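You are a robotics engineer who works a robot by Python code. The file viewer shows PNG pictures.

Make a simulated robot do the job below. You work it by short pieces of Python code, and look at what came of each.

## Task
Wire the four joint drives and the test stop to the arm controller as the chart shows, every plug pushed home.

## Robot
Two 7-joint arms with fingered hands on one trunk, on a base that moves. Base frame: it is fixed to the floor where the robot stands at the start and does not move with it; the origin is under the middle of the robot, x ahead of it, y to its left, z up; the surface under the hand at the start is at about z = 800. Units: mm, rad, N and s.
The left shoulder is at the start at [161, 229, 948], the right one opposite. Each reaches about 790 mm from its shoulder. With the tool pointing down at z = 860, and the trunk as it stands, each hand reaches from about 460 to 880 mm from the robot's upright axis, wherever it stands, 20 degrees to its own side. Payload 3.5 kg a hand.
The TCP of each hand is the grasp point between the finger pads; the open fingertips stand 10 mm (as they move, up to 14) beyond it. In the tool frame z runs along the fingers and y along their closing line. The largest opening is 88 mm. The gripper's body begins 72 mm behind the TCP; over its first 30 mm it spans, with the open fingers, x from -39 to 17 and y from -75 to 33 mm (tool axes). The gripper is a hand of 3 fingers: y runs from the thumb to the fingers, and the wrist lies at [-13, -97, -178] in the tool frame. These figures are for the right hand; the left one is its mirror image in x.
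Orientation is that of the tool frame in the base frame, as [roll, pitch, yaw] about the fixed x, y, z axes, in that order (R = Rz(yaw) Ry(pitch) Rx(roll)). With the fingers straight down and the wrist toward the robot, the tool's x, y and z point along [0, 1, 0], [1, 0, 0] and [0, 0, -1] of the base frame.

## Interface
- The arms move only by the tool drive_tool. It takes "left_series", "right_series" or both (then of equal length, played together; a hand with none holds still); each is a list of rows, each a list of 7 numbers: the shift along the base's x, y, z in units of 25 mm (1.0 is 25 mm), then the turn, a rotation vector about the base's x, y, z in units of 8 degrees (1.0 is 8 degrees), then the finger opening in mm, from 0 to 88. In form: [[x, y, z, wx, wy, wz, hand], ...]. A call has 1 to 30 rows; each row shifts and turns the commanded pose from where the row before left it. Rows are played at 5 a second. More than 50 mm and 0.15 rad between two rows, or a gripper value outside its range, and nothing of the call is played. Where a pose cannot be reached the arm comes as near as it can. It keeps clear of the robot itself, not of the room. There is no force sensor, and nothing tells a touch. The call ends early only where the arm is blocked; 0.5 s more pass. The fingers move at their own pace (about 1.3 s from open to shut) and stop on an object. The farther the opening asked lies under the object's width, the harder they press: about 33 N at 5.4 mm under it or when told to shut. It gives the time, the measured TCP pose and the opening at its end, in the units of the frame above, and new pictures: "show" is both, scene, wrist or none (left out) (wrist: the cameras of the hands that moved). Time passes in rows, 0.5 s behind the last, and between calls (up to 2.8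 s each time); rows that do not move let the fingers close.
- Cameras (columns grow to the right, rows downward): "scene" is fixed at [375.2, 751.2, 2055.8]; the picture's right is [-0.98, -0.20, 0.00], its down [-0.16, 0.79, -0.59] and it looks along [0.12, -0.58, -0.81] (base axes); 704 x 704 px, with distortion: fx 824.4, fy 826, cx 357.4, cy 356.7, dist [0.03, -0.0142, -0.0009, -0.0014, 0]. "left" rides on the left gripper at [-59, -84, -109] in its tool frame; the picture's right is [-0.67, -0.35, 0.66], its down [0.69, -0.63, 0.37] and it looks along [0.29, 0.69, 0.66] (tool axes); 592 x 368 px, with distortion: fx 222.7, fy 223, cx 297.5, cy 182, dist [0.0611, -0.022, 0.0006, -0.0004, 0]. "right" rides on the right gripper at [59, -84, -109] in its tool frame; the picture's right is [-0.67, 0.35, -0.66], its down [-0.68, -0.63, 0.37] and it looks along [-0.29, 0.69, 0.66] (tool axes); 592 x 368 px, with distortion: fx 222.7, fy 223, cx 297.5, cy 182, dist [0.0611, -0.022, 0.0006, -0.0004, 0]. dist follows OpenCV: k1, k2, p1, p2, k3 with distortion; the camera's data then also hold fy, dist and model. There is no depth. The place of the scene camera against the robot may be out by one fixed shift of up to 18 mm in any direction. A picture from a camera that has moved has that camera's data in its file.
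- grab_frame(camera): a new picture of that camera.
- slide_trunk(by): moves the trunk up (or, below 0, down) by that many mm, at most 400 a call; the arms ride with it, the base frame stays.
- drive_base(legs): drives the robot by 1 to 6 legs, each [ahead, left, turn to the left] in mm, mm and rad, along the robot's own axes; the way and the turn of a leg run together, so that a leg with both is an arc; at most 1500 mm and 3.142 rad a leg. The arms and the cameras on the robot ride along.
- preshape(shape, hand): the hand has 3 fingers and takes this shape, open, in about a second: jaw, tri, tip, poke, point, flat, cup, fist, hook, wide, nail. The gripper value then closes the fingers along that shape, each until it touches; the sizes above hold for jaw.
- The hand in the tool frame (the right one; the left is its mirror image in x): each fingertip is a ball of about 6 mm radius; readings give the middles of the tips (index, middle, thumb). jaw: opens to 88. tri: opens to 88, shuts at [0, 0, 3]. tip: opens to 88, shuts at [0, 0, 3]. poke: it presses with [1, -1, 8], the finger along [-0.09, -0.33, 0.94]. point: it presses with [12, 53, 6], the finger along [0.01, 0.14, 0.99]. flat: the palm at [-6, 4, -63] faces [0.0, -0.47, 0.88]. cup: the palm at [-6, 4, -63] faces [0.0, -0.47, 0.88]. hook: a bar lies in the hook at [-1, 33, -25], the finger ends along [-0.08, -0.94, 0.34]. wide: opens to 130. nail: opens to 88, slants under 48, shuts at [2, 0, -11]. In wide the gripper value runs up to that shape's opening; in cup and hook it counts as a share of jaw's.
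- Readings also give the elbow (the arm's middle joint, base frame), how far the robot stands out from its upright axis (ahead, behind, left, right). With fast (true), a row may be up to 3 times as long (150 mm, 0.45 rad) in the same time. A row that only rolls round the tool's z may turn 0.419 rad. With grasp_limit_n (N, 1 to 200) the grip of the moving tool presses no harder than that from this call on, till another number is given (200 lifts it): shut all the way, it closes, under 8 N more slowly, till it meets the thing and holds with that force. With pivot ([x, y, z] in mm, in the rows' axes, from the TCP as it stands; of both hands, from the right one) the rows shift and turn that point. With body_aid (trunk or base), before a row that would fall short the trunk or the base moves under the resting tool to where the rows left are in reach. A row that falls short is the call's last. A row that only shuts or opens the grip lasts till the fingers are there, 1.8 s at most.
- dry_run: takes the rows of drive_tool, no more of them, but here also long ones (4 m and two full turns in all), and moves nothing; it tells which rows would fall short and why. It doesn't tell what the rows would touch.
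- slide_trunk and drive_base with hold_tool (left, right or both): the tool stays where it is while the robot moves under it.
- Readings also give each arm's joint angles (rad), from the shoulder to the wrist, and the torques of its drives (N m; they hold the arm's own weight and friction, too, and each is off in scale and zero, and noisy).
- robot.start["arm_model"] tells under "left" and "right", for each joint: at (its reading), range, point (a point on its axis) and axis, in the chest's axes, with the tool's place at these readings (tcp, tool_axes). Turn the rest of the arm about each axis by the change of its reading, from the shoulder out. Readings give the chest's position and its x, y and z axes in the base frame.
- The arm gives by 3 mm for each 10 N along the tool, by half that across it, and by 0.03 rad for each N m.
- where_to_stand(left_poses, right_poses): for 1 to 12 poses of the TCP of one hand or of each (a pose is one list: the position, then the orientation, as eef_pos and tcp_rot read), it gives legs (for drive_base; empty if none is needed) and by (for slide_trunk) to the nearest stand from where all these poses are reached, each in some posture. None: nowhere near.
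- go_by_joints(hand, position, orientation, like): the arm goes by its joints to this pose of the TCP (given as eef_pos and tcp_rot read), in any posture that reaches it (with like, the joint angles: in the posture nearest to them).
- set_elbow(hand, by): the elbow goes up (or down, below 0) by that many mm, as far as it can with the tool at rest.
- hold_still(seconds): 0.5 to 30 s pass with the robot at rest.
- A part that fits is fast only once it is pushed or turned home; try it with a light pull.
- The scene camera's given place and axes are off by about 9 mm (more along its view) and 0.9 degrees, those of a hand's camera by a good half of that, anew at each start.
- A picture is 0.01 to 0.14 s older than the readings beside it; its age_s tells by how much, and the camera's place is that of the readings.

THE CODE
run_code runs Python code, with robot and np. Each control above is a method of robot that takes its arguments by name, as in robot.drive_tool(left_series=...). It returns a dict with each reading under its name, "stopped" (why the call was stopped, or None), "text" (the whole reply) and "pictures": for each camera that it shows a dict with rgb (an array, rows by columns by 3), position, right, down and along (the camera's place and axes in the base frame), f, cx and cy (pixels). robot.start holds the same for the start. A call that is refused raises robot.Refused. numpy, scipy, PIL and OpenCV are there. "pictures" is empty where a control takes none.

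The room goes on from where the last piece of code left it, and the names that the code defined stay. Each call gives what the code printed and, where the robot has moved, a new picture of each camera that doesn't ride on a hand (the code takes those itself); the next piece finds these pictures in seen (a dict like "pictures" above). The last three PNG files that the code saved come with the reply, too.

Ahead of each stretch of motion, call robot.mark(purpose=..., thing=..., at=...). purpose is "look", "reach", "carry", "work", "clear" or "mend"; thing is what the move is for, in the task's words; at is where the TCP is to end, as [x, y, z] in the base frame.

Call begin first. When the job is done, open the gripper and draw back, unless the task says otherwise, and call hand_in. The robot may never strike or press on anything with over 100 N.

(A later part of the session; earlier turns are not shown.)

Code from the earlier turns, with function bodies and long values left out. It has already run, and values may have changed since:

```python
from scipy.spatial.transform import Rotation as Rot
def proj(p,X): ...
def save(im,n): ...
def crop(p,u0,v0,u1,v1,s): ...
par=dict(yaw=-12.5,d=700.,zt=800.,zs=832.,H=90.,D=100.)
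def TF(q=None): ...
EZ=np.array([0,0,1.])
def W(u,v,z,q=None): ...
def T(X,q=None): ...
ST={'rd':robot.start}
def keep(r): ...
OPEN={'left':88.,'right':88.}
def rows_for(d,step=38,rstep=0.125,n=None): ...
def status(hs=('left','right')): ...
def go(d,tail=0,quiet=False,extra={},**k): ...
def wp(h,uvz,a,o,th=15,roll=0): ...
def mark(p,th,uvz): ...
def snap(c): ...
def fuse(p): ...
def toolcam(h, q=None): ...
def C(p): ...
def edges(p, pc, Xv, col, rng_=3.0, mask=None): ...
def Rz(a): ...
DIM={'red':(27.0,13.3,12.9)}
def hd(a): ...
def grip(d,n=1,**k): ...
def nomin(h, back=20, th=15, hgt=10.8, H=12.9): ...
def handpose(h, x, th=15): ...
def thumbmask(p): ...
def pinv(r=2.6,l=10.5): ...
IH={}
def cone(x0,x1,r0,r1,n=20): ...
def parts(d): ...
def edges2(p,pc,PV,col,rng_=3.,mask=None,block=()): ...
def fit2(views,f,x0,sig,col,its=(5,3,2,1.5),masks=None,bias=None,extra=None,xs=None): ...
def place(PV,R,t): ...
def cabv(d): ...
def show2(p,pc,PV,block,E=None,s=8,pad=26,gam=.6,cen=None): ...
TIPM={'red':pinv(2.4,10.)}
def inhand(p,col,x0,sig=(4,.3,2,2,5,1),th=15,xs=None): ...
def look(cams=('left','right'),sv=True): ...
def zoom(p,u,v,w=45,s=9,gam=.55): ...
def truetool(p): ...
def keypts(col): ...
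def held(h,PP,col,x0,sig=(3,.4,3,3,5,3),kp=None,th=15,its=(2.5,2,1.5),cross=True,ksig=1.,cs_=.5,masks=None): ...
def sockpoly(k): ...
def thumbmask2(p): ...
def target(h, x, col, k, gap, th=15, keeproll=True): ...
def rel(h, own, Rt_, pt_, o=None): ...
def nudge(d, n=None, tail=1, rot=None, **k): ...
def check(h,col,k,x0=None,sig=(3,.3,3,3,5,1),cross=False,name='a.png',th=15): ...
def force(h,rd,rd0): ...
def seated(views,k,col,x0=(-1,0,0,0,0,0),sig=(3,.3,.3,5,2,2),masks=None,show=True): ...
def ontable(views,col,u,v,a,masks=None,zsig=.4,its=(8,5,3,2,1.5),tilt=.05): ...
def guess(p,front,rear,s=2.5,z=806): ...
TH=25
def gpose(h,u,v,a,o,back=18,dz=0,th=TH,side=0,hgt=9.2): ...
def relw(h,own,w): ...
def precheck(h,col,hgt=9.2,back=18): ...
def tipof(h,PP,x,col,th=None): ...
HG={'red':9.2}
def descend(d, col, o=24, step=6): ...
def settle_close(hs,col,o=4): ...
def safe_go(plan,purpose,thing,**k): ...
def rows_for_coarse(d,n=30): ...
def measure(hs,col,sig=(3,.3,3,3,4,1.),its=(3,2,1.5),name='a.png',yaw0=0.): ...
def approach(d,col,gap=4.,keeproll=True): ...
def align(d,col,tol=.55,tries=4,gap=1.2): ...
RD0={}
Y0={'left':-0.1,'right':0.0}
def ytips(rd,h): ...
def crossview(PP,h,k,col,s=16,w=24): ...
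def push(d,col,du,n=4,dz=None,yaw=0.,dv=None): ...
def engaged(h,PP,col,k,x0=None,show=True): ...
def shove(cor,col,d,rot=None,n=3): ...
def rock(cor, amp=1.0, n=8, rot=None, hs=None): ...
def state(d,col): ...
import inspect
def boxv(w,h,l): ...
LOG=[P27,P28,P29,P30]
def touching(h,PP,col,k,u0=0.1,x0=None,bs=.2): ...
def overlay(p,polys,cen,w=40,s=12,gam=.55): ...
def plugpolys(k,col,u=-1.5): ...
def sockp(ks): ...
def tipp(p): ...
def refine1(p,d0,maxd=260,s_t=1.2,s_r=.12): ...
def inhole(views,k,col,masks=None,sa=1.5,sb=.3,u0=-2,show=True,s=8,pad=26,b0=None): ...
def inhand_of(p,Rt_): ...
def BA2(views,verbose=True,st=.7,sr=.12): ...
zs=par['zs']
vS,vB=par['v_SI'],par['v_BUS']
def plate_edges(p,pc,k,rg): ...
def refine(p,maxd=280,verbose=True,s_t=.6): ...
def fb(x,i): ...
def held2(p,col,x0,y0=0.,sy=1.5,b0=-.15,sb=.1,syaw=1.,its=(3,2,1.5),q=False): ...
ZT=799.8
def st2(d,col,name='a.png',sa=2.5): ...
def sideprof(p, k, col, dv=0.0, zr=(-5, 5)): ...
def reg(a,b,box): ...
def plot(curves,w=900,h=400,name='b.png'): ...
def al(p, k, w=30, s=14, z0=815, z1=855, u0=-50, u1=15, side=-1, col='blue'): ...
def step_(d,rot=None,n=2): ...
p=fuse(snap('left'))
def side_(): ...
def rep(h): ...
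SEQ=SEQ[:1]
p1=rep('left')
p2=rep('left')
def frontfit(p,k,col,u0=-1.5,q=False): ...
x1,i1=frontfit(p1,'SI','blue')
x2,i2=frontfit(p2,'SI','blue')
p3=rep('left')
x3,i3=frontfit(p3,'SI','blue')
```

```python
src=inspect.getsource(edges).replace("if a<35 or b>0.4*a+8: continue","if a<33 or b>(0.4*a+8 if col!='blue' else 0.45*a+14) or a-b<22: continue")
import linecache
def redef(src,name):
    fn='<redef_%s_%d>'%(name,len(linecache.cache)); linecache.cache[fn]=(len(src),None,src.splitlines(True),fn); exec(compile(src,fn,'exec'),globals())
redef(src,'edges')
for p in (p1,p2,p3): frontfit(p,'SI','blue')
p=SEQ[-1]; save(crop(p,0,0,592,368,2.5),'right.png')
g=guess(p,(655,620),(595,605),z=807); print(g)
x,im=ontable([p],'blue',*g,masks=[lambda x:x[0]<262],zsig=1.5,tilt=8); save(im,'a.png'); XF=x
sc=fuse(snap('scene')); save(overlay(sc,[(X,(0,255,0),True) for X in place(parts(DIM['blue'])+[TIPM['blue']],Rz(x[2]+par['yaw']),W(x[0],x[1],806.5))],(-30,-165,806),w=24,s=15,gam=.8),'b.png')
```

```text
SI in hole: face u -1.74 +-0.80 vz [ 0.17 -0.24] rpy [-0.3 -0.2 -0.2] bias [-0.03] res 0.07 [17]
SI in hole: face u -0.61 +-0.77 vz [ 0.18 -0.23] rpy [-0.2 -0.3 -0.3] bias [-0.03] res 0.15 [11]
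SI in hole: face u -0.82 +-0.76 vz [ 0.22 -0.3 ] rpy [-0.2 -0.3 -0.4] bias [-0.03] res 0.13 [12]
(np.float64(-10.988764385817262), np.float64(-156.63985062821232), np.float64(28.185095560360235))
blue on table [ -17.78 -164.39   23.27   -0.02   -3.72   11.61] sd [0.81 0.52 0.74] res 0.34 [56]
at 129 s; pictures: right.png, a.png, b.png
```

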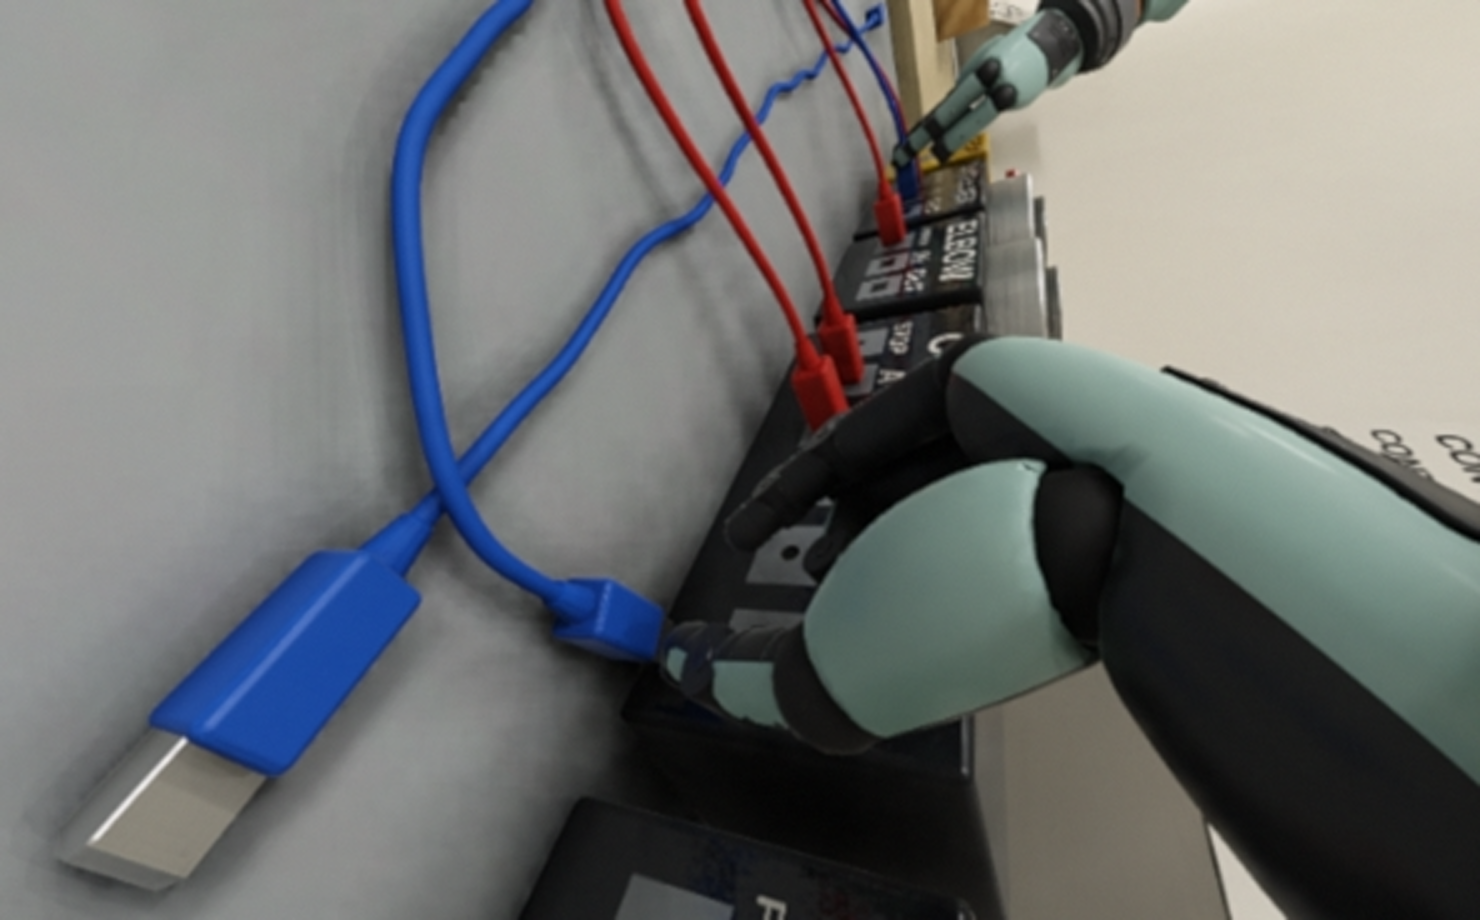

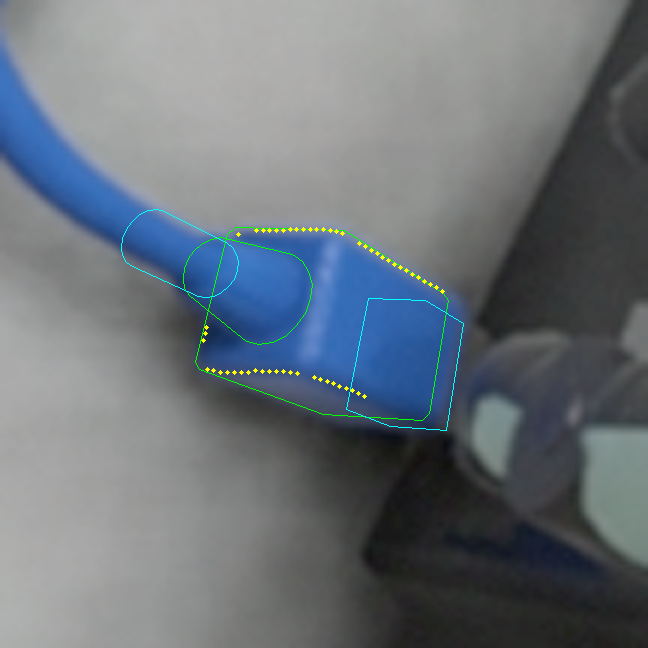

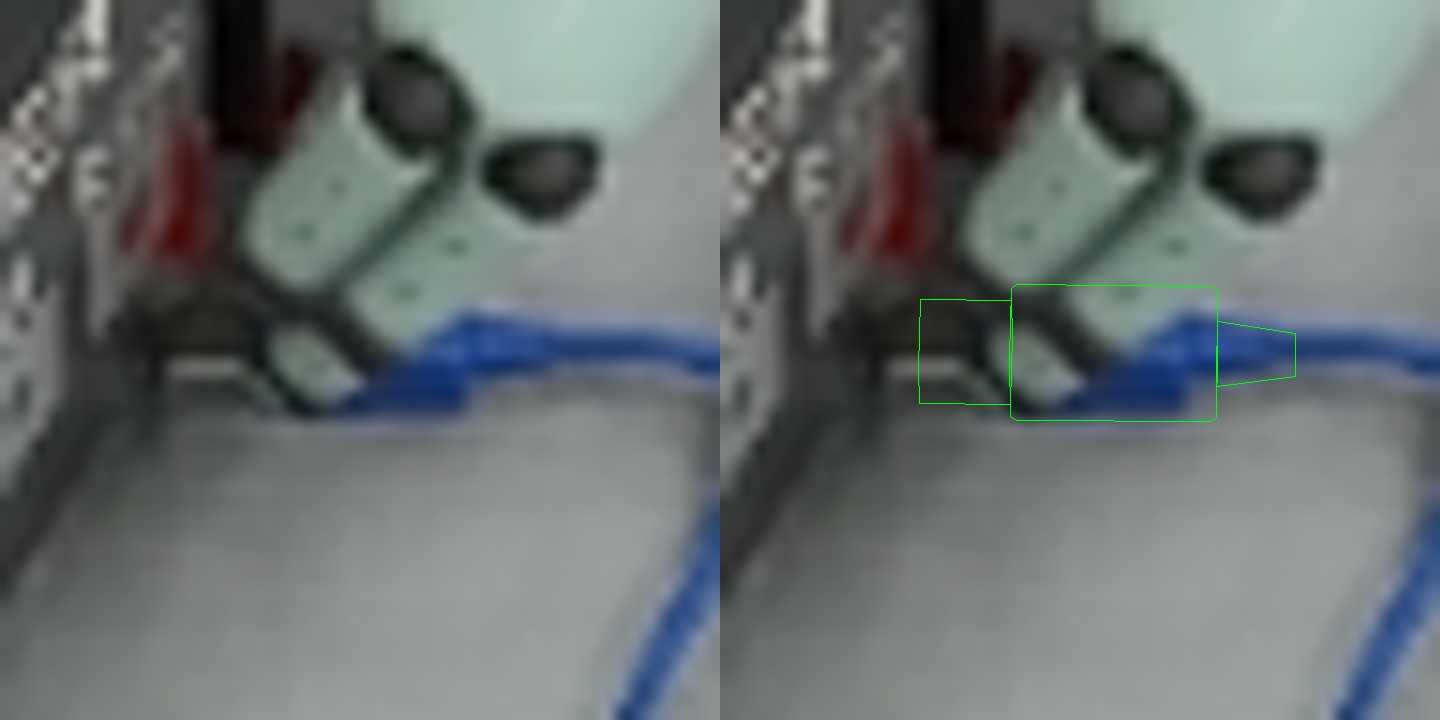

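```python
d=DIM['blue']
def ff_(x,i):
    R=Rz(x[2]+par['yaw'])@Rot.from_euler('xy',x[4:6],degrees=True).as_matrix(); t=W(x[0],x[1],ZT+d[2]/2+x[3])
    return C(p),place(parts(d),R,t),place([cabv(d),TIPM['blue']],R,t)
ex=lambda x:np.array([max(T(X)[0] for X in ff_(x,0)[2][1])/.5])
x,E,e,sd=fit2([p],ff_,[-13.5,-160,22,0,0,0],[5,5,8,.5,3,4],'blue',its=(5,3,2,1.5),masks=[lambda x:x[1]<248 and x[0]<262],extra=ex)
print(x.round(2),sd.round(2),e); XF=x; save(show2(p,*ff_(x,0),E[0],s=9,pad=22),'a.png')
# clearance of the hand for the new grip
def handpts(h):
    s=1 if h=='right' else -1
    return np.array([[s*x_,y,z] for x_ in (-39,17) for y in (-75,33) for z in (-72,-102)]+[[s*-13,-97,-178],[s*59,-84,-109],[s*-24,-57,-50],[s*-24,40,-45]])
for a,th in ((22,25),(18,25),(22,30),(15,25)):
    P_,R,_=gpose('right',x[0],x[1],a,24,back=18.5,hgt=11,th=th); print(a,th); print(np.array([T(P_+R@q) for q in handpts('right')]).round(0)[[0,1,8,9,10]].tolist())
```

```text
[ -13.38 -162.42   20.85    0.04   -2.82    1.3 ] [0.51 0.35 0.62 0.48 1.4  1.66] 0.08440752836864675
22 25
[[2.0, -237.0, 893.0], [-10.0, -242.0, 920.0], [-53.0, -283.0, 978.0], [-91.0, -285.0, 885.0], [-9.0, -222.0, 866.0]]
18 25
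[[-3.0, -238.0, 893.0], [-15.0, -242.0, 920.0], [-61.0, -280.0, 978.0], [-100.0, -279.0, 885.0], [-13.0, -222.0, 866.0]]
22 30
[[-5.0, -240.0, 893.0], [-18.0, -245.0, 919.0], [-66.0, -288.0, 971.0], [-97.0, -287.0, 876.0], [-13.0, -224.0, 866.0]]
15 25
[[-7.0, -238.0, 893.0], [-19.0, -242.0, 920.0], [-67.0, -277.0, 978.0], [-106.0, -274.0, 885.0], [-16.0, -222.0, 866.0]]
at 129 s; pictures: a.png
```

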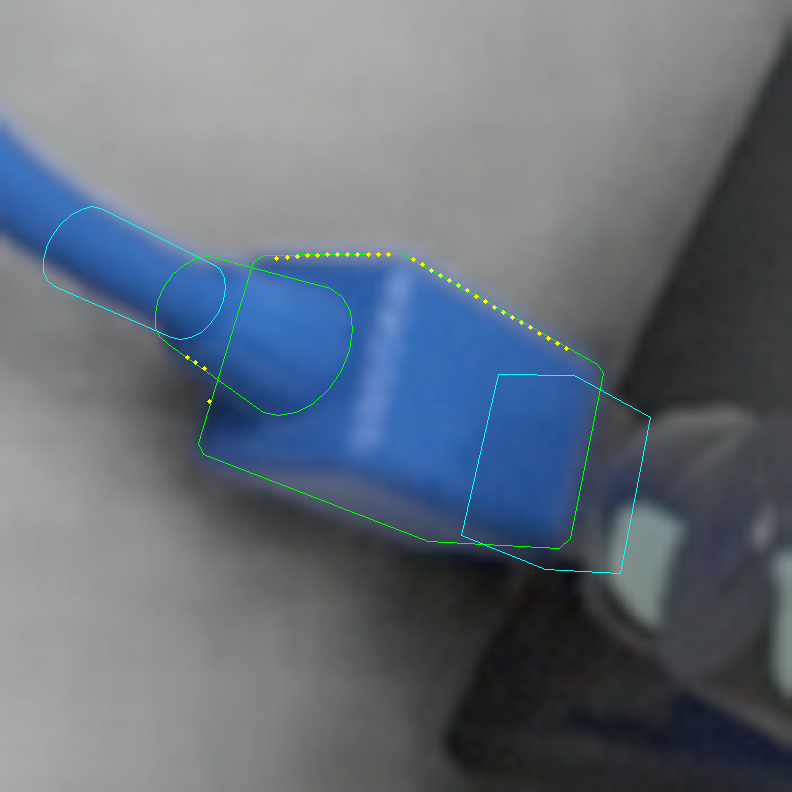

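```python
def relrows(steps):
    U,V=TF(); out=[]
    for d,w,o,n in steps:
        dp=(U*d[0]+V*d[1]+EZ*d[2])/25/n; ww=(U*w[0]+V*w[1]+EZ*w[2])/8/n; out+=[[*dp,*ww,o]]*n
    return np.array(out,float)
def play(rw,tail=0,check=False,**k):
    n=max(len(x) for x in rw.values())+tail; rw={h:np.r_[x,np.tile(np.r_[np.zeros(6),x[-1,6]],(n-len(x),1))] for h,x in rw.items()}
    if check:
        t=robot.dry_run(**{h+'_series':x[:30].tolist() for h,x in rw.items()})['text']
        if 'every row' not in t: print('NOT RUN:',t); return None
    for i in range(0,n,30):
        r=keep(robot.drive_tool(**{h+'_series':x[i:i+30].tolist() for h,x in rw.items()},**k))
        for h in rw: OPEN[h]=float(rw[h][min(i+29,n-1),6])
        if r.get('stopped'): print(r['text']); break
    return r
Z3=(0,0,0)
dv=par['v_SP']-vS
L=relrows([((-9,0,0),Z3,3,1),((-6,0,0),Z3,19,2),((-1,0,16),Z3,19,2),((0,dv*.25,7),Z3,19,1),((0,dv*.5,0),Z3,19,2),((0,dv*.25,-7),Z3,19,1),((1,0,-15.5),Z3,19,2)])
HG['blue']=11.0
pR=fuse(snap('right')); refine(pR)
R_=rows_for({'right':[relw('right',pR,gpose('right',XF[0],XF[1],19.5,24,dz=17,hgt=HG['blue'],back=19)),relw('right',pR,gpose('right',XF[0],XF[1],19.5,24,hgt=HG['blue'],back=19))]},n=11)['right']
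mark('mend','pick up the slipped blue plug',(-31,-168,811))
r=play({'left':L,'right':R_},check=True); status()
x,im=precheck('right','blue',back=19); pl_=rep('left')
save(np.hstack([im,zoom(pl_,305,225,48,8)]),'a.png')
```

```text
right refined [-0.21 -1.28 -0.01] [ 0.07 -0.   -0.06] n 98 / 117 ['A', 'B', 'BUS', 'C', 'D', 'WP'] res 0.1 [79, 79, 79, 79, 79]
left T [-38.5 277.6 837.7] open 17.1 elbow [-383.  446. 1038.] q [ 1.24  1.23 -1.    1.32  2.38 -1.1  -1.28]
right T [ -27.9 -168.7  811.6] open 21.9 elbow [-324. -402.  989.] q [ 1.29  0.84 -0.91  1.17  2.26 -1.29 -1.32]
right held [17.72  0.66 -3.69 -0.02  0.18 -3.94  0.    0.    0.   -0.19 -0.25] sd [0.52 0.51 0.39 0.3  0.3  0.6 ] res 0.51 [51] | tip [  -1.81 -159.49  806.48] rpy [-0.2 -0.1 15.5]
   tcp z 810.06
   F [-0.8  0.5  0.6] tcp [-39.4 279.2 837.2] [-0.2, 16.2, 3.8] [0.1, -16.3, 3.0] 17.1
at 132 s; pictures: scene, a.png
```

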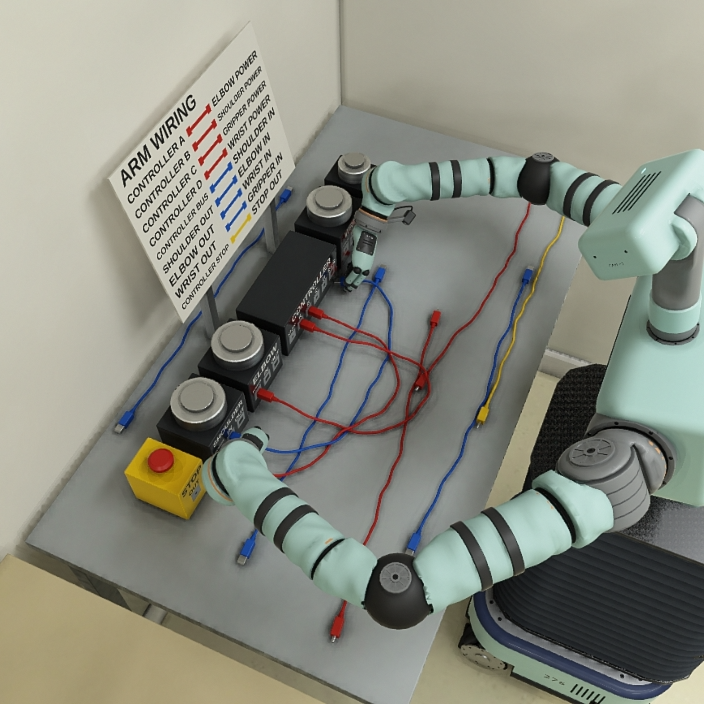

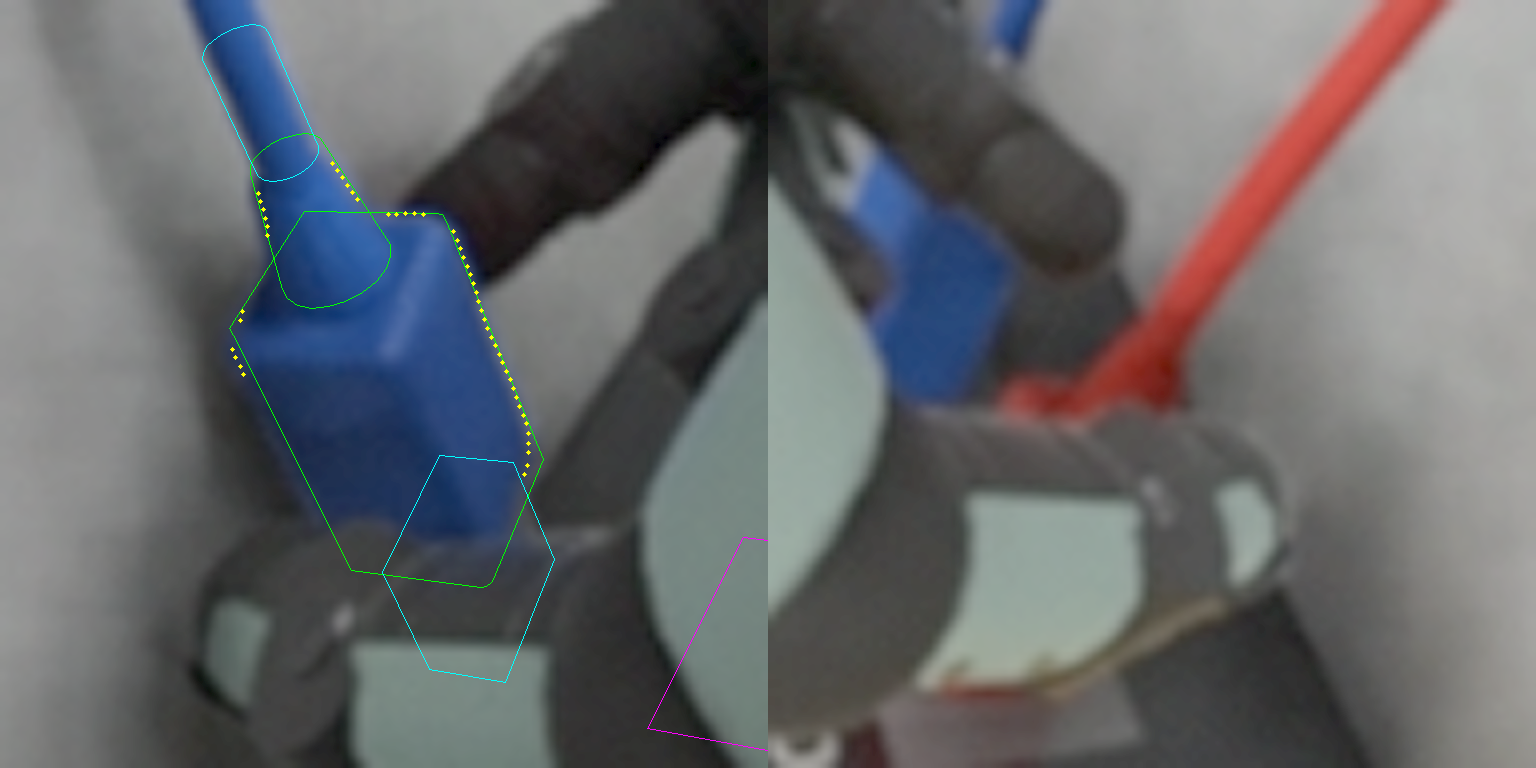

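```python
p=fuse(snap('right')); refine(p); print(ST['rd']['right_fingertips'],force('right',ST['rd'],RD0['right']))
x,im=held('right',{'right':p},'blue',[17.7,.6,-3.7,0,0,-4],sig=(4,4,.8,6,5,5),th=TH,cross=False,its=(3,2,1.5))
save(np.hstack([im,zoom(p,285,230,64,6)]),'a.png')
```

```text
right refined [-0.57 -0.47 -1.01] [-0.02  0.07  0.02] n 26 / 47 ['B', 'BUS', 'WP'] res 0.22 [20, 18, 19, 20, 20]
[[-0.3, 17.8, 3.6], [-8.1, -3.0, -39.9], [-0.3, -19.2, 3.2]] [-0.6  0.6 -2.6]
right held [14.72 -0.16 -3.21 -2.78  5.68  1.77  0.    0.    0.   -0.03 -0.25] sd [0.93 0.72 0.65 1.66 0.72 0.86] res 0.2 [50] | tip [  -4.79 -160.14  805.8 ] rpy [-3.   5.4 21.2]
at 132 s; pictures: a.png
```

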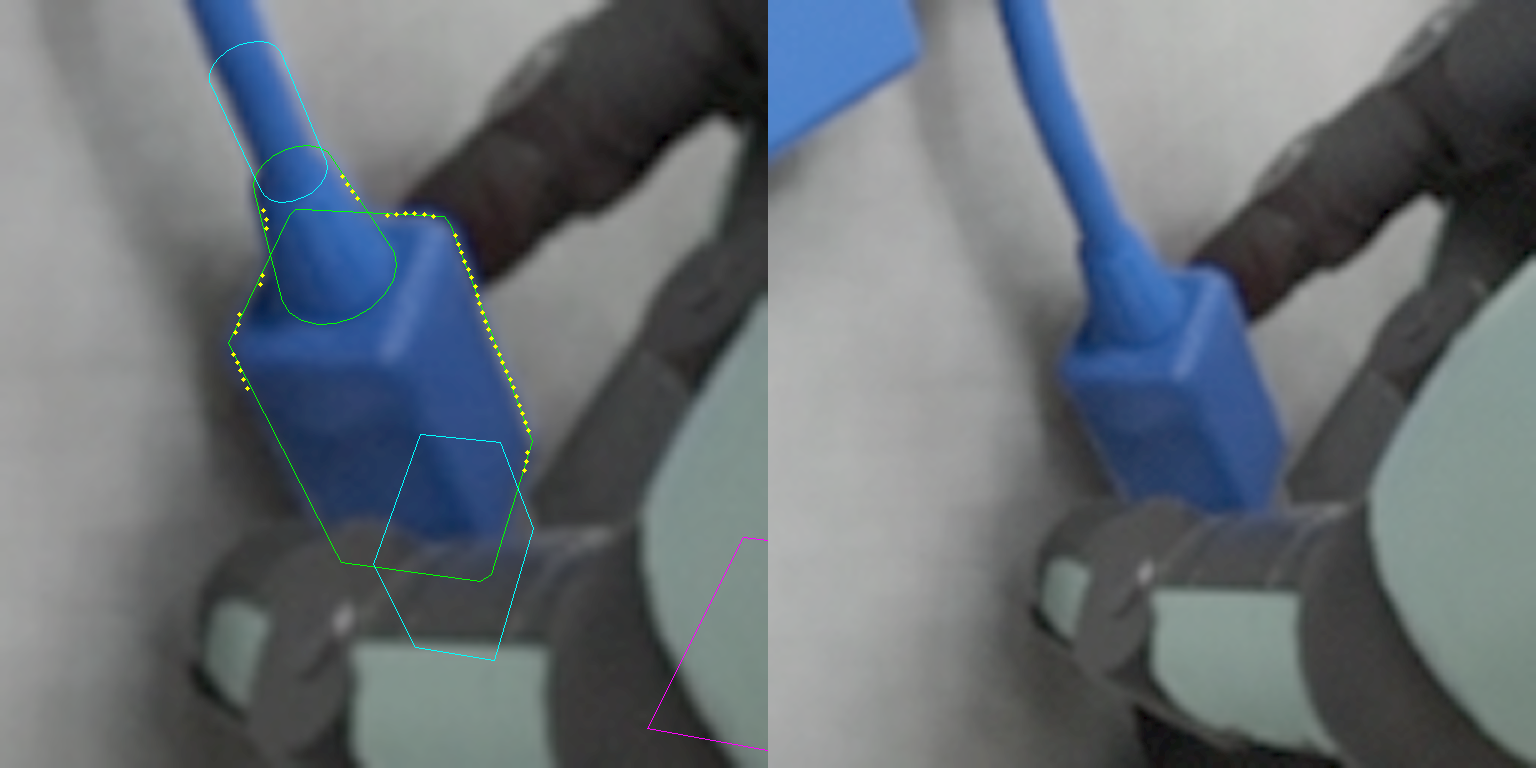

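```python
grip({'left':3,'right':4}); RD0['left']=ST['rd']; p1=rep('left'); x1,i1=frontfit(p1,'SP','red')
IH['right']=np.array([15.5,.5,-2.8,0,3,0])
pR=fuse(snap('right')); refine(pR,verbose=False); held2(pR,'blue',IH['right'],y0=Y0['right'],sy=.5)
R_=rows_for({'right':[wp('right',(-36,-169,821),hd(16),4,TH),wp('right',(-39,vB-3,836),hd(3),4,TH),wp('right',(-37,vB,zs+3.5),hd(0),4,TH)]},n=8)['right']
L=relrows([((15,.6,0),Z3,3,6)])
mark('mend','blue plug back to CONTROLLER BUS',(-37,vB,zs+3.5))
r=play({'left':L,'right':R_},check=True)
p2=rep('left'); x2,i2=frontfit(p2,'SP','red')
pR=fuse(snap('right')); refine(pR); x,tip,ang,im=held2(pR,'blue',IH['right'],y0=Y0['right'],sy=.5); IH['right']=x[:6]
save(np.hstack([i1[:,100:668],i2[:,100:668],im]),'a.png'); print(ST['rd']['right_fingertips'],ST['rd']['right_gripper_width'])
```

```text
left 2.2 [[-0.7, 6.1, 4.5], [7.3, -3.5, -46.7], [-0.2, -9.0, 3.7]] [-38.6 277.9 838.1]
right 9.5 [[-0.4, 11.2, 3.1], [-7.9, -3.4, -46.6], [0.3, -10.2, 1.8]] [ -30.7 -166.2  811.6]
   F [0. 0. 0.] tcp [-39.5 279.6 837.6] [-0.7, 6.1, 4.5] [-0.2, -9.0, 3.7] 2.2
SP in hole: face u -1.10 +-0.42 vz [ 0.22 -0.26] rpy [ 1.3 -1.  -1.1] bias [-0.02] res 0.23 [30]
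right held [14.12  0.68 -1.79 -2.86  4.9   0.02 -0.19] sd [0.5  0.5  0.43 1.46 0.83 0.92 0.08] res 0.11 43 | tip [  -6.8  -159.8   807.19] rpy [-3.1  4.6 19.4]
   F [25.8  2.6 -4. ] tcp [-32.5 278.8 840.4] [-1.3, 5.4, 3.3] [-3.3, -10.5, 2.5] 2.5
SP in hole: face u -0.54 +-0.40 vz [0.03 0.01] rpy [ 1.4 -0.6 -0.6] bias [-0.03] res 0.2 [26]
right refined [ 0.35 -0.25 -0.47] [ 0.05  0.02 -0.05] n 66 / 80 ['A', 'BUS', 'C', 'D', 'WP'] res 0.16 [49, 49, 49, 49, 49]
right held [14.01  0.49 -1.2  -3.26  3.21  0.38 -0.13] sd [0.48 0.49 0.43 1.4  0.84 0.91 0.08] res 0.14 54 | tip [ -12.74 -157.2   835.13] rpy [-2.9  3.2  0.7]
[[0.4, 10.8, 3.4], [-7.6, -1.9, -49.6], [-0.6, -9.6, 2.1]] 9.5
at 137 s; pictures: scene, a.png
```

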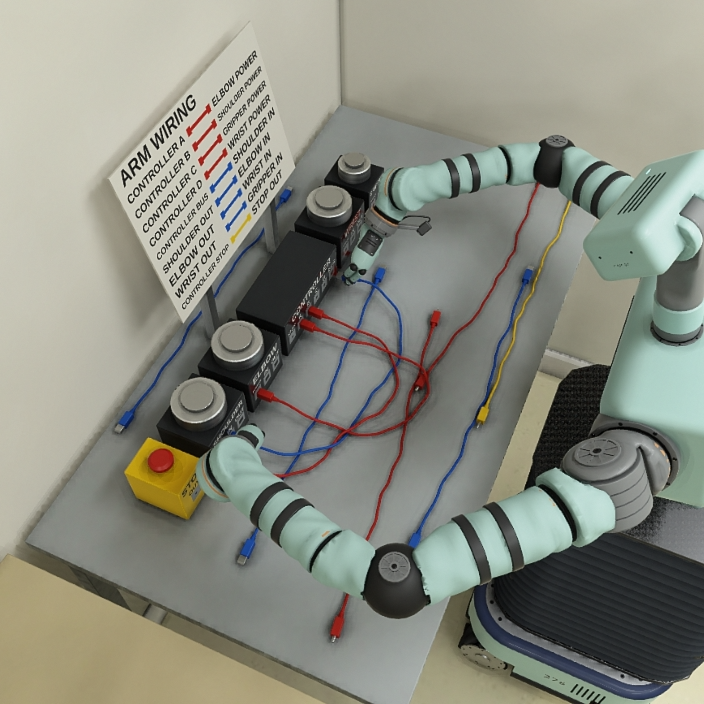

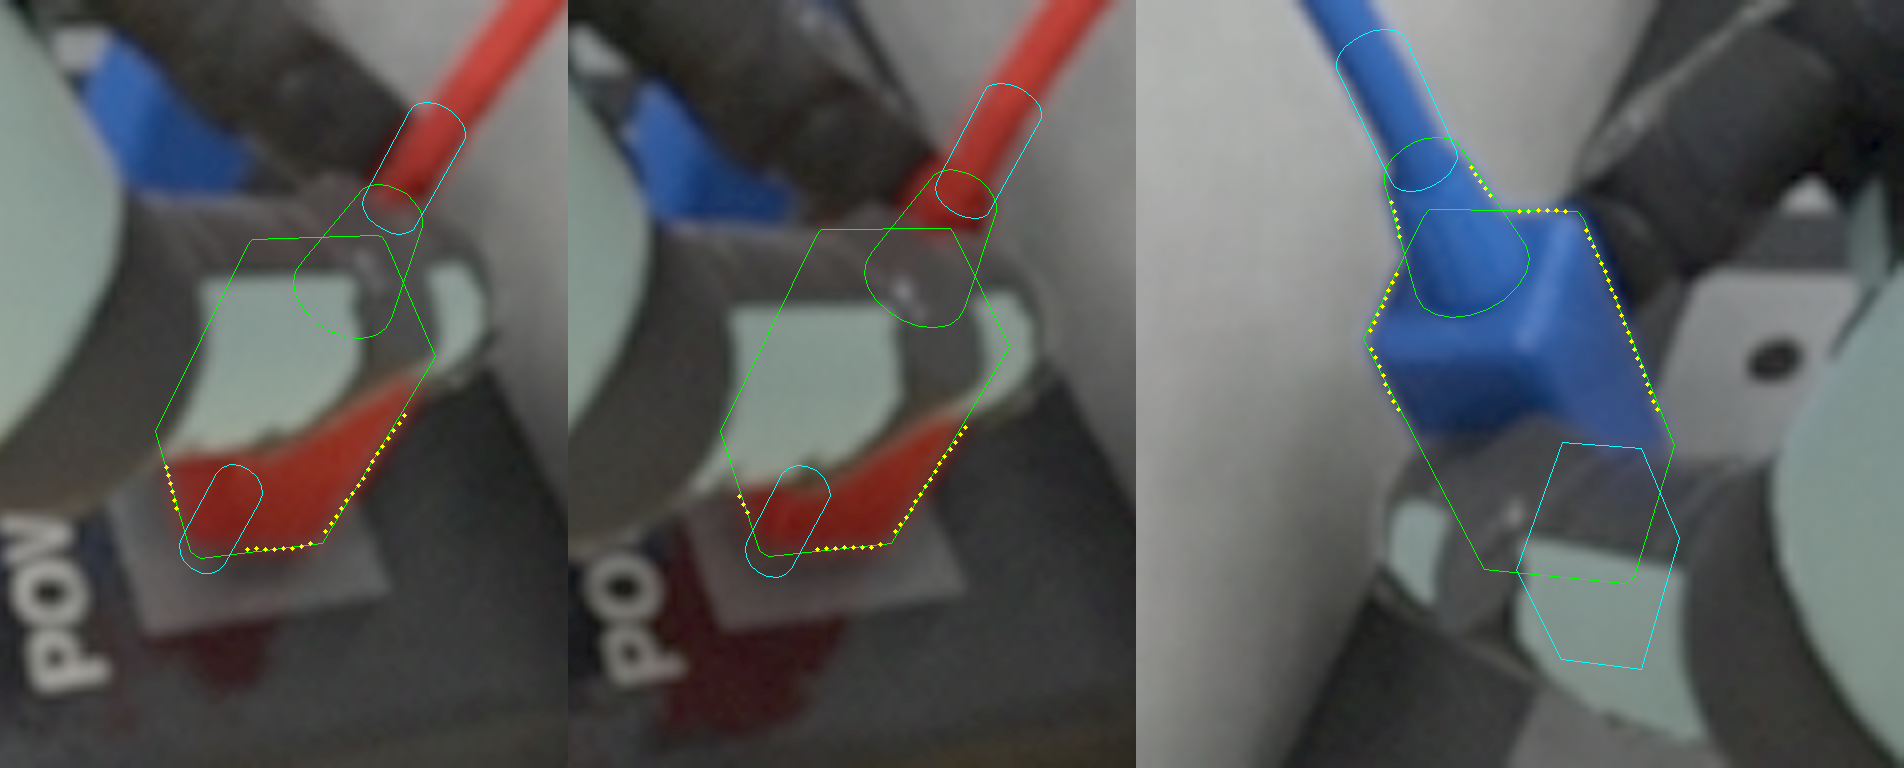

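```python
def meas2(hs,col,name='a.png',q=False):
    PP=look(hs,sv=False); out={}; ims=[]; cols=col if isinstance(col,dict) else {h:col for h in hs}
    for h in hs:
        refine(PP[h],verbose=False); x,tip,ang,im=held2(PP[h],cols[h],IH[h],y0=Y0[h],sy=.45,q=q); IH[h]=x[:6]; out[h]=(tip,ang); ims.append(im)
    if name: save(np.hstack(ims),name)
    return PP,out
def align2(d,col,tol=.45,tries=3,gap=1.5):
    for i in range(tries+1):
        PP,o=meas2(tuple(d),col,q=True); cor={}; rot={}
        for h,k in d.items():
            tip,ang=o[h]; e=np.array([-gap-tip[0],par['v_'+k]-tip[1],par['zs']-tip[2]]); print('   ',h,k,'to go',e.round(2),'rpy',ang.round(1),'in hand',IH[h].round(1),'plates',len(PP[h].get('E',[])))
            if np.hypot(e[1],e[2])>tol:
                c=np.sign(e)*np.maximum(abs(e)-.3,abs(e)*.7); c[0]=max(e[0]-.5,0) if e[0]>-.6 else e[0]; cor[h]=c
        if not cor or i==tries: LOG.append(PP); return PP,o,not cor
        r=play({h:relrows([(c,Z3,OPEN[h],2 if np.linalg.norm(c)>2.5 else 1)]) for h,c in cor.items()},tail=1)
mark('carry','blue cable to CONTROLLER BUS',(-29,vB,zs+2))
R_=rows_for({'right':[rel('right',pR,*target('right',IH['right'],'blue','BUS',3.5,th=TH,keeproll=False))]},n=4)['right']
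L=relrows([((-9,0,0),Z3,3,1),((-6,0,0),Z3,22,1),((-2,0,8),Z3,24,1),((-4,0,16),Z3,24,1)])
r=play({'left':L,'right':R_},check=True)
mark('reach','second blue cable, left plug',(-105,75,858))
r=safe_go({'left':[wp('left',(-80,190,882),hd(40),24,TH),wp('left',(-105,75,858),hd(90),24,TH)]},'reach','second blue cable, left plug')
mark('carry','blue cable to CONTROLLER BUS',(-29,vB,zs+2))
PP,o,ok=align2({'right':'BUS'},'blue'); print(ok)
```

```text
left T [-105.    74.8  856.4] open 22.3 elbow [-278.  285. 1090.] q [ 1.78  0.7  -1.51  1.75  1.56 -2.02  1.99]
  err left [ 0.  -0.2 -1.6] [ 0.4 -0.1 -0.3]
    right BUS to go [-0.7   1.01  0.02] rpy [ 0.2 -3.6 -0.4] in hand [14.   0.5 -0.6 -2.8 -0.6  0.2] plates 69
    right BUS to go [  4.63   0.19 -16.63] rpy [ -0.7 -36.4   0. ] in hand [ 13.6   0.5   8.6  -4.  -33.2   2.5] plates 64
    right BUS to go [ 2.6  -1.16 -5.85] rpy [  0.3 -48.4  -3.2] in hand [ 14.3   0.7  12.6  -4.  -45.4   0.6] plates 55
    right BUS to go [ 6.6   0.58 -6.06] rpy [  1.4 -57.3  -4.6] in hand [ 10.4   0.7  16.8  -4.  -54.4   0.4] plates 49
False
at 148 s; pictures: scene, a.png
```

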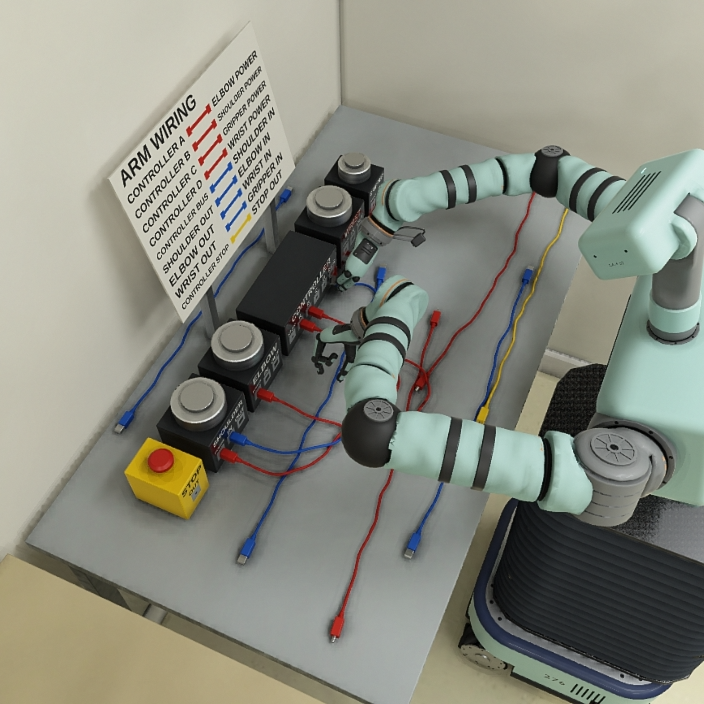

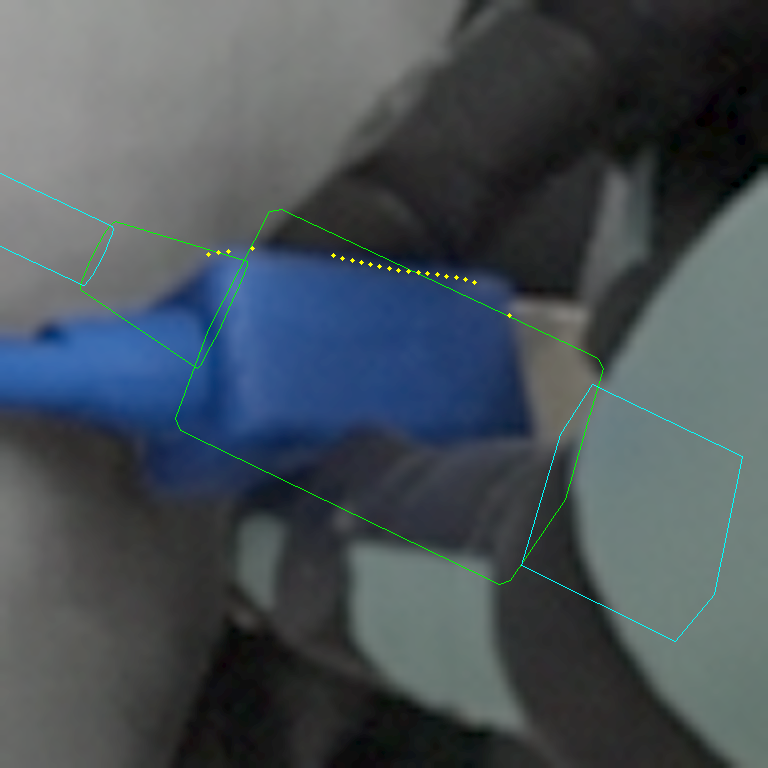

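```python
PP=look(('left','right','scene')); refine(PP['right']); status(); print(ST['rd']['right_fingertips'],force('right',ST['rd'],RD0['right']))
sc=PP['scene']; c=proj(C(sc),W(-30,-160,815)); save(np.hstack([zoom(sc,c[0],c[1],32,12,.8),zoom(PP['right'],285,230,64,6)]),'a.png')
```

```text
right refined [-0.02  0.11 -0.76] [ 0.05  0.05 -0.08] n 47 / 59 ['A', 'B', 'BUS', 'CS', 'D'] res 0.28 [30, 30, 30, 30, 30]
left T [-105.3   74.9  856.8] open 22.3 elbow [-278.  285. 1090.] q [ 1.78  0.7  -1.51  1.75  1.56 -2.01  1.99]
right T [ -22.4 -153.5  814.2] open 6.8 elbow [-333. -418.  992.] q [ 1.27  0.92 -0.99  1.42  1.89 -0.88 -0.93]
[[0.5, 9.4, 3.3], [-7.0, -2.8, -48.6], [-6.6, -7.8, 2.0]] [ 2.2  0.8 -1.3]
at 152 s; pictures: left.png, right.png, a.png
```

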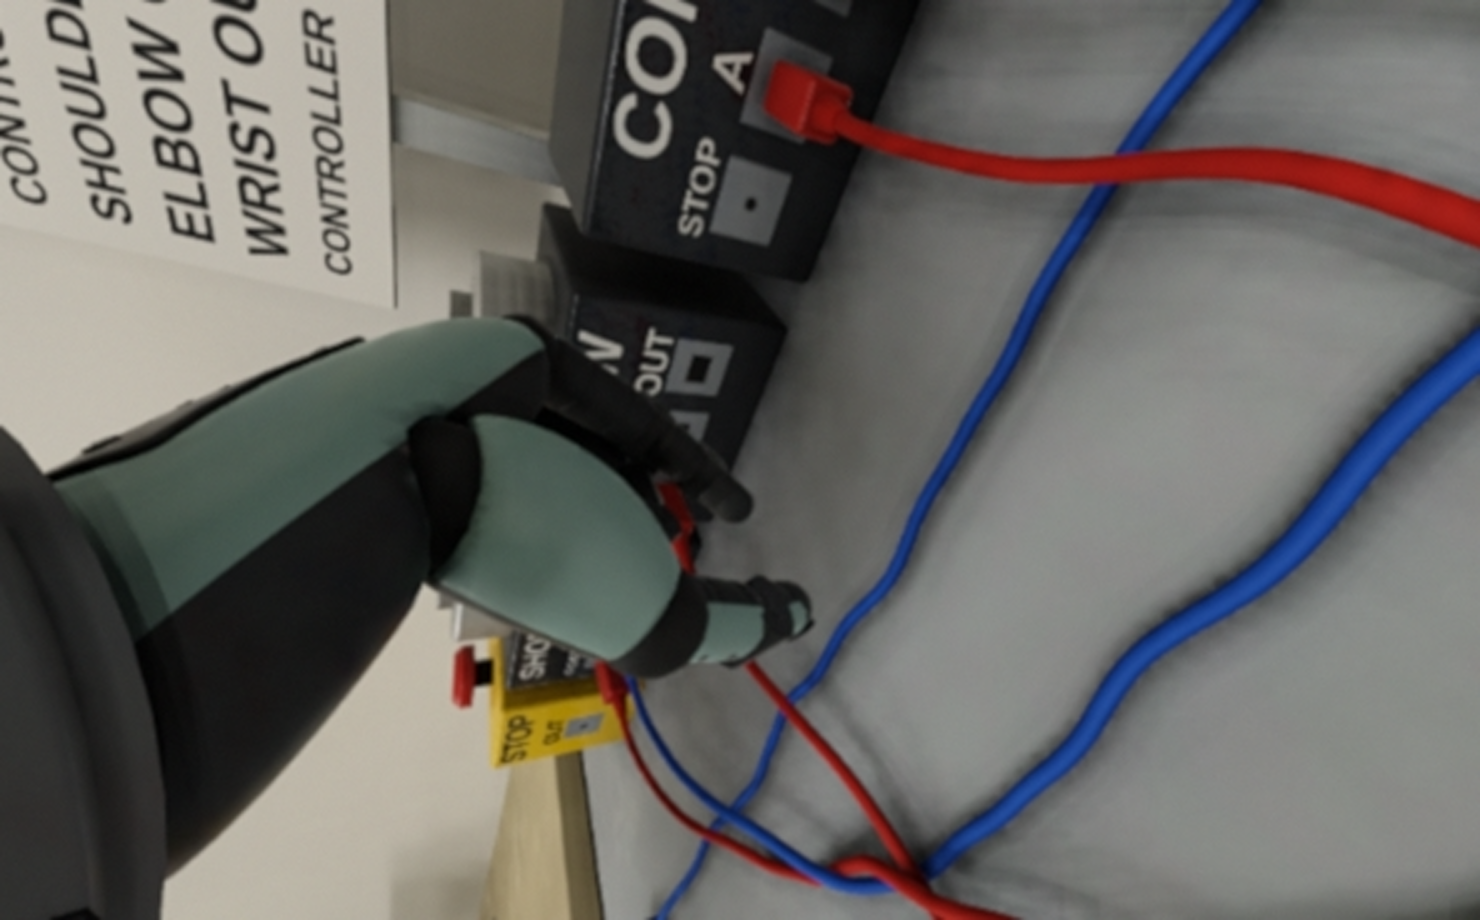

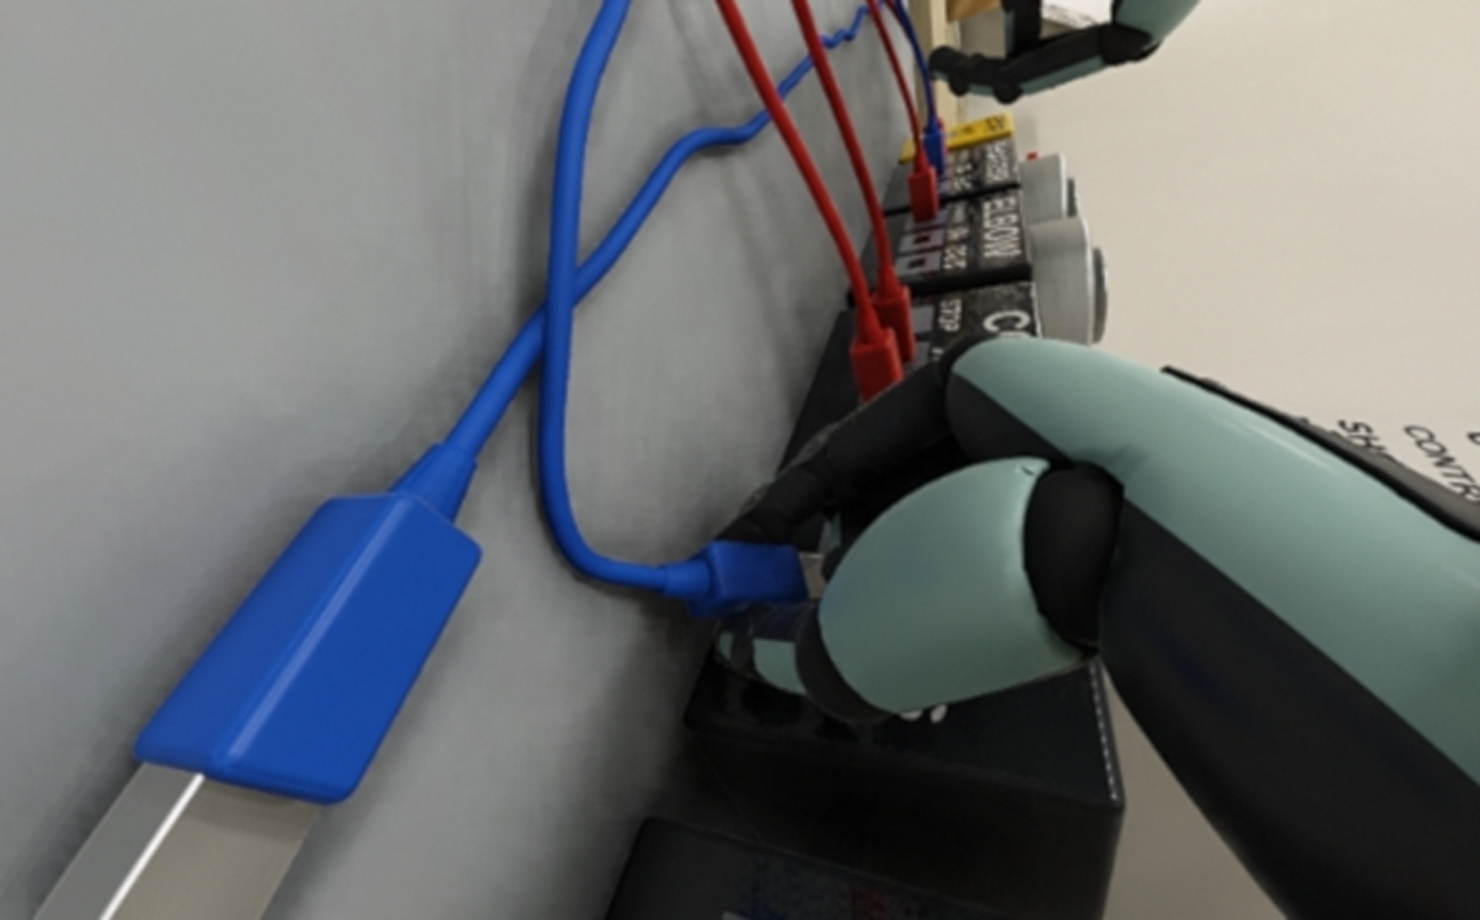

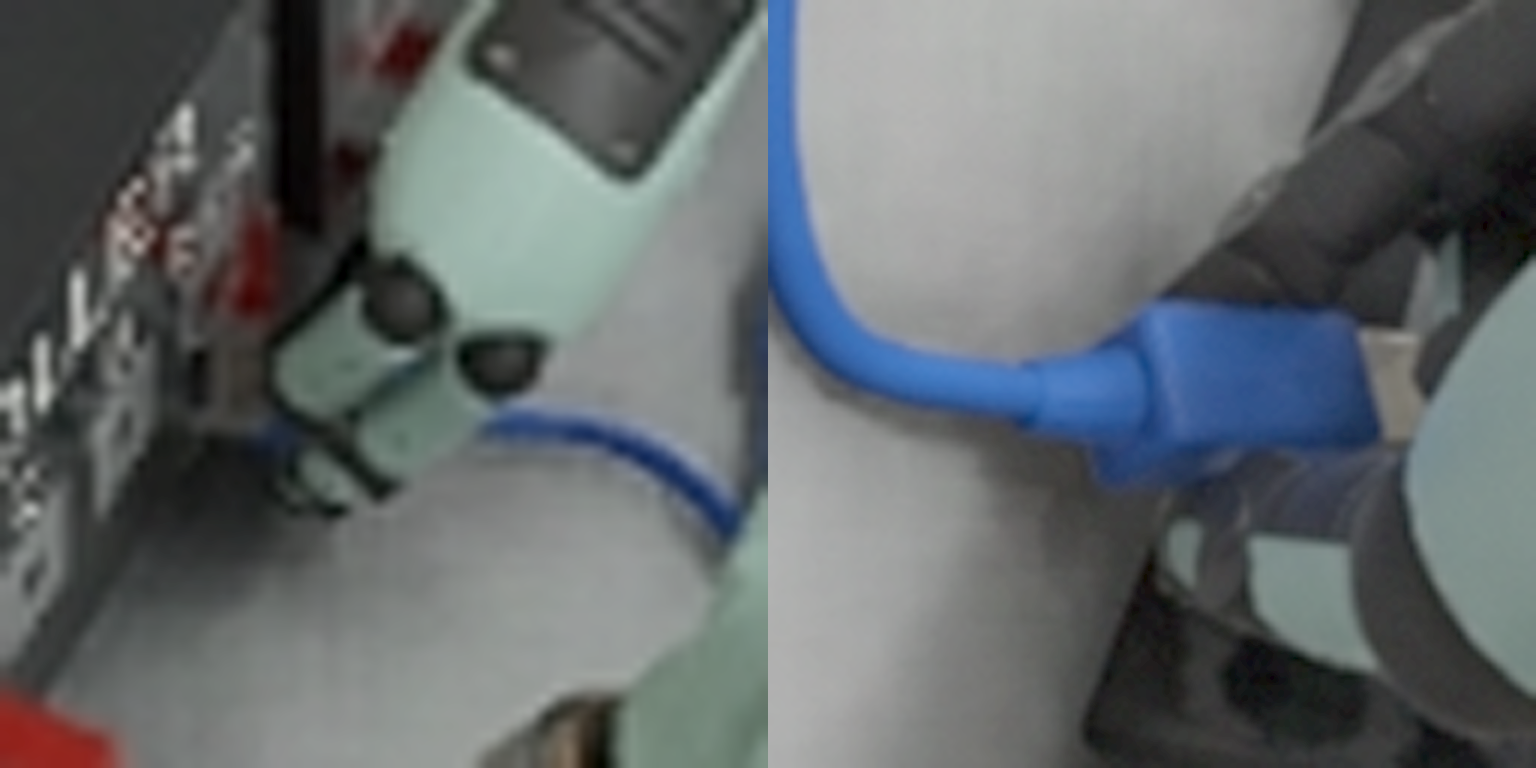

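```python
mark('mend','lay the swivelled blue plug flat and regrip',(-40,-154,813))
r=play({'right':relrows([((-18,0,0),(0,3,0),4,3),(Z3,Z3,28,3)])})
PP=look(('right',)); refine(PP['right']); status(('right',))
save(zoom(PP['right'],285,230,64,6),'a.png')
```

```text
right refined [0.07 0.29 0.5 ] [ 0.02 -0.04  0.01] n 6 / 25 ['BUS', 'D'] res 1.84 [4, 5, 4, 4, 4]
right T [ -39.3 -154.5  814.4] open 28.0 elbow [-336. -432.  997.] q [ 1.27  0.95 -1.    1.47  1.92 -0.91 -0.86]
at 154 s; pictures: scene, right.png, a.png
```

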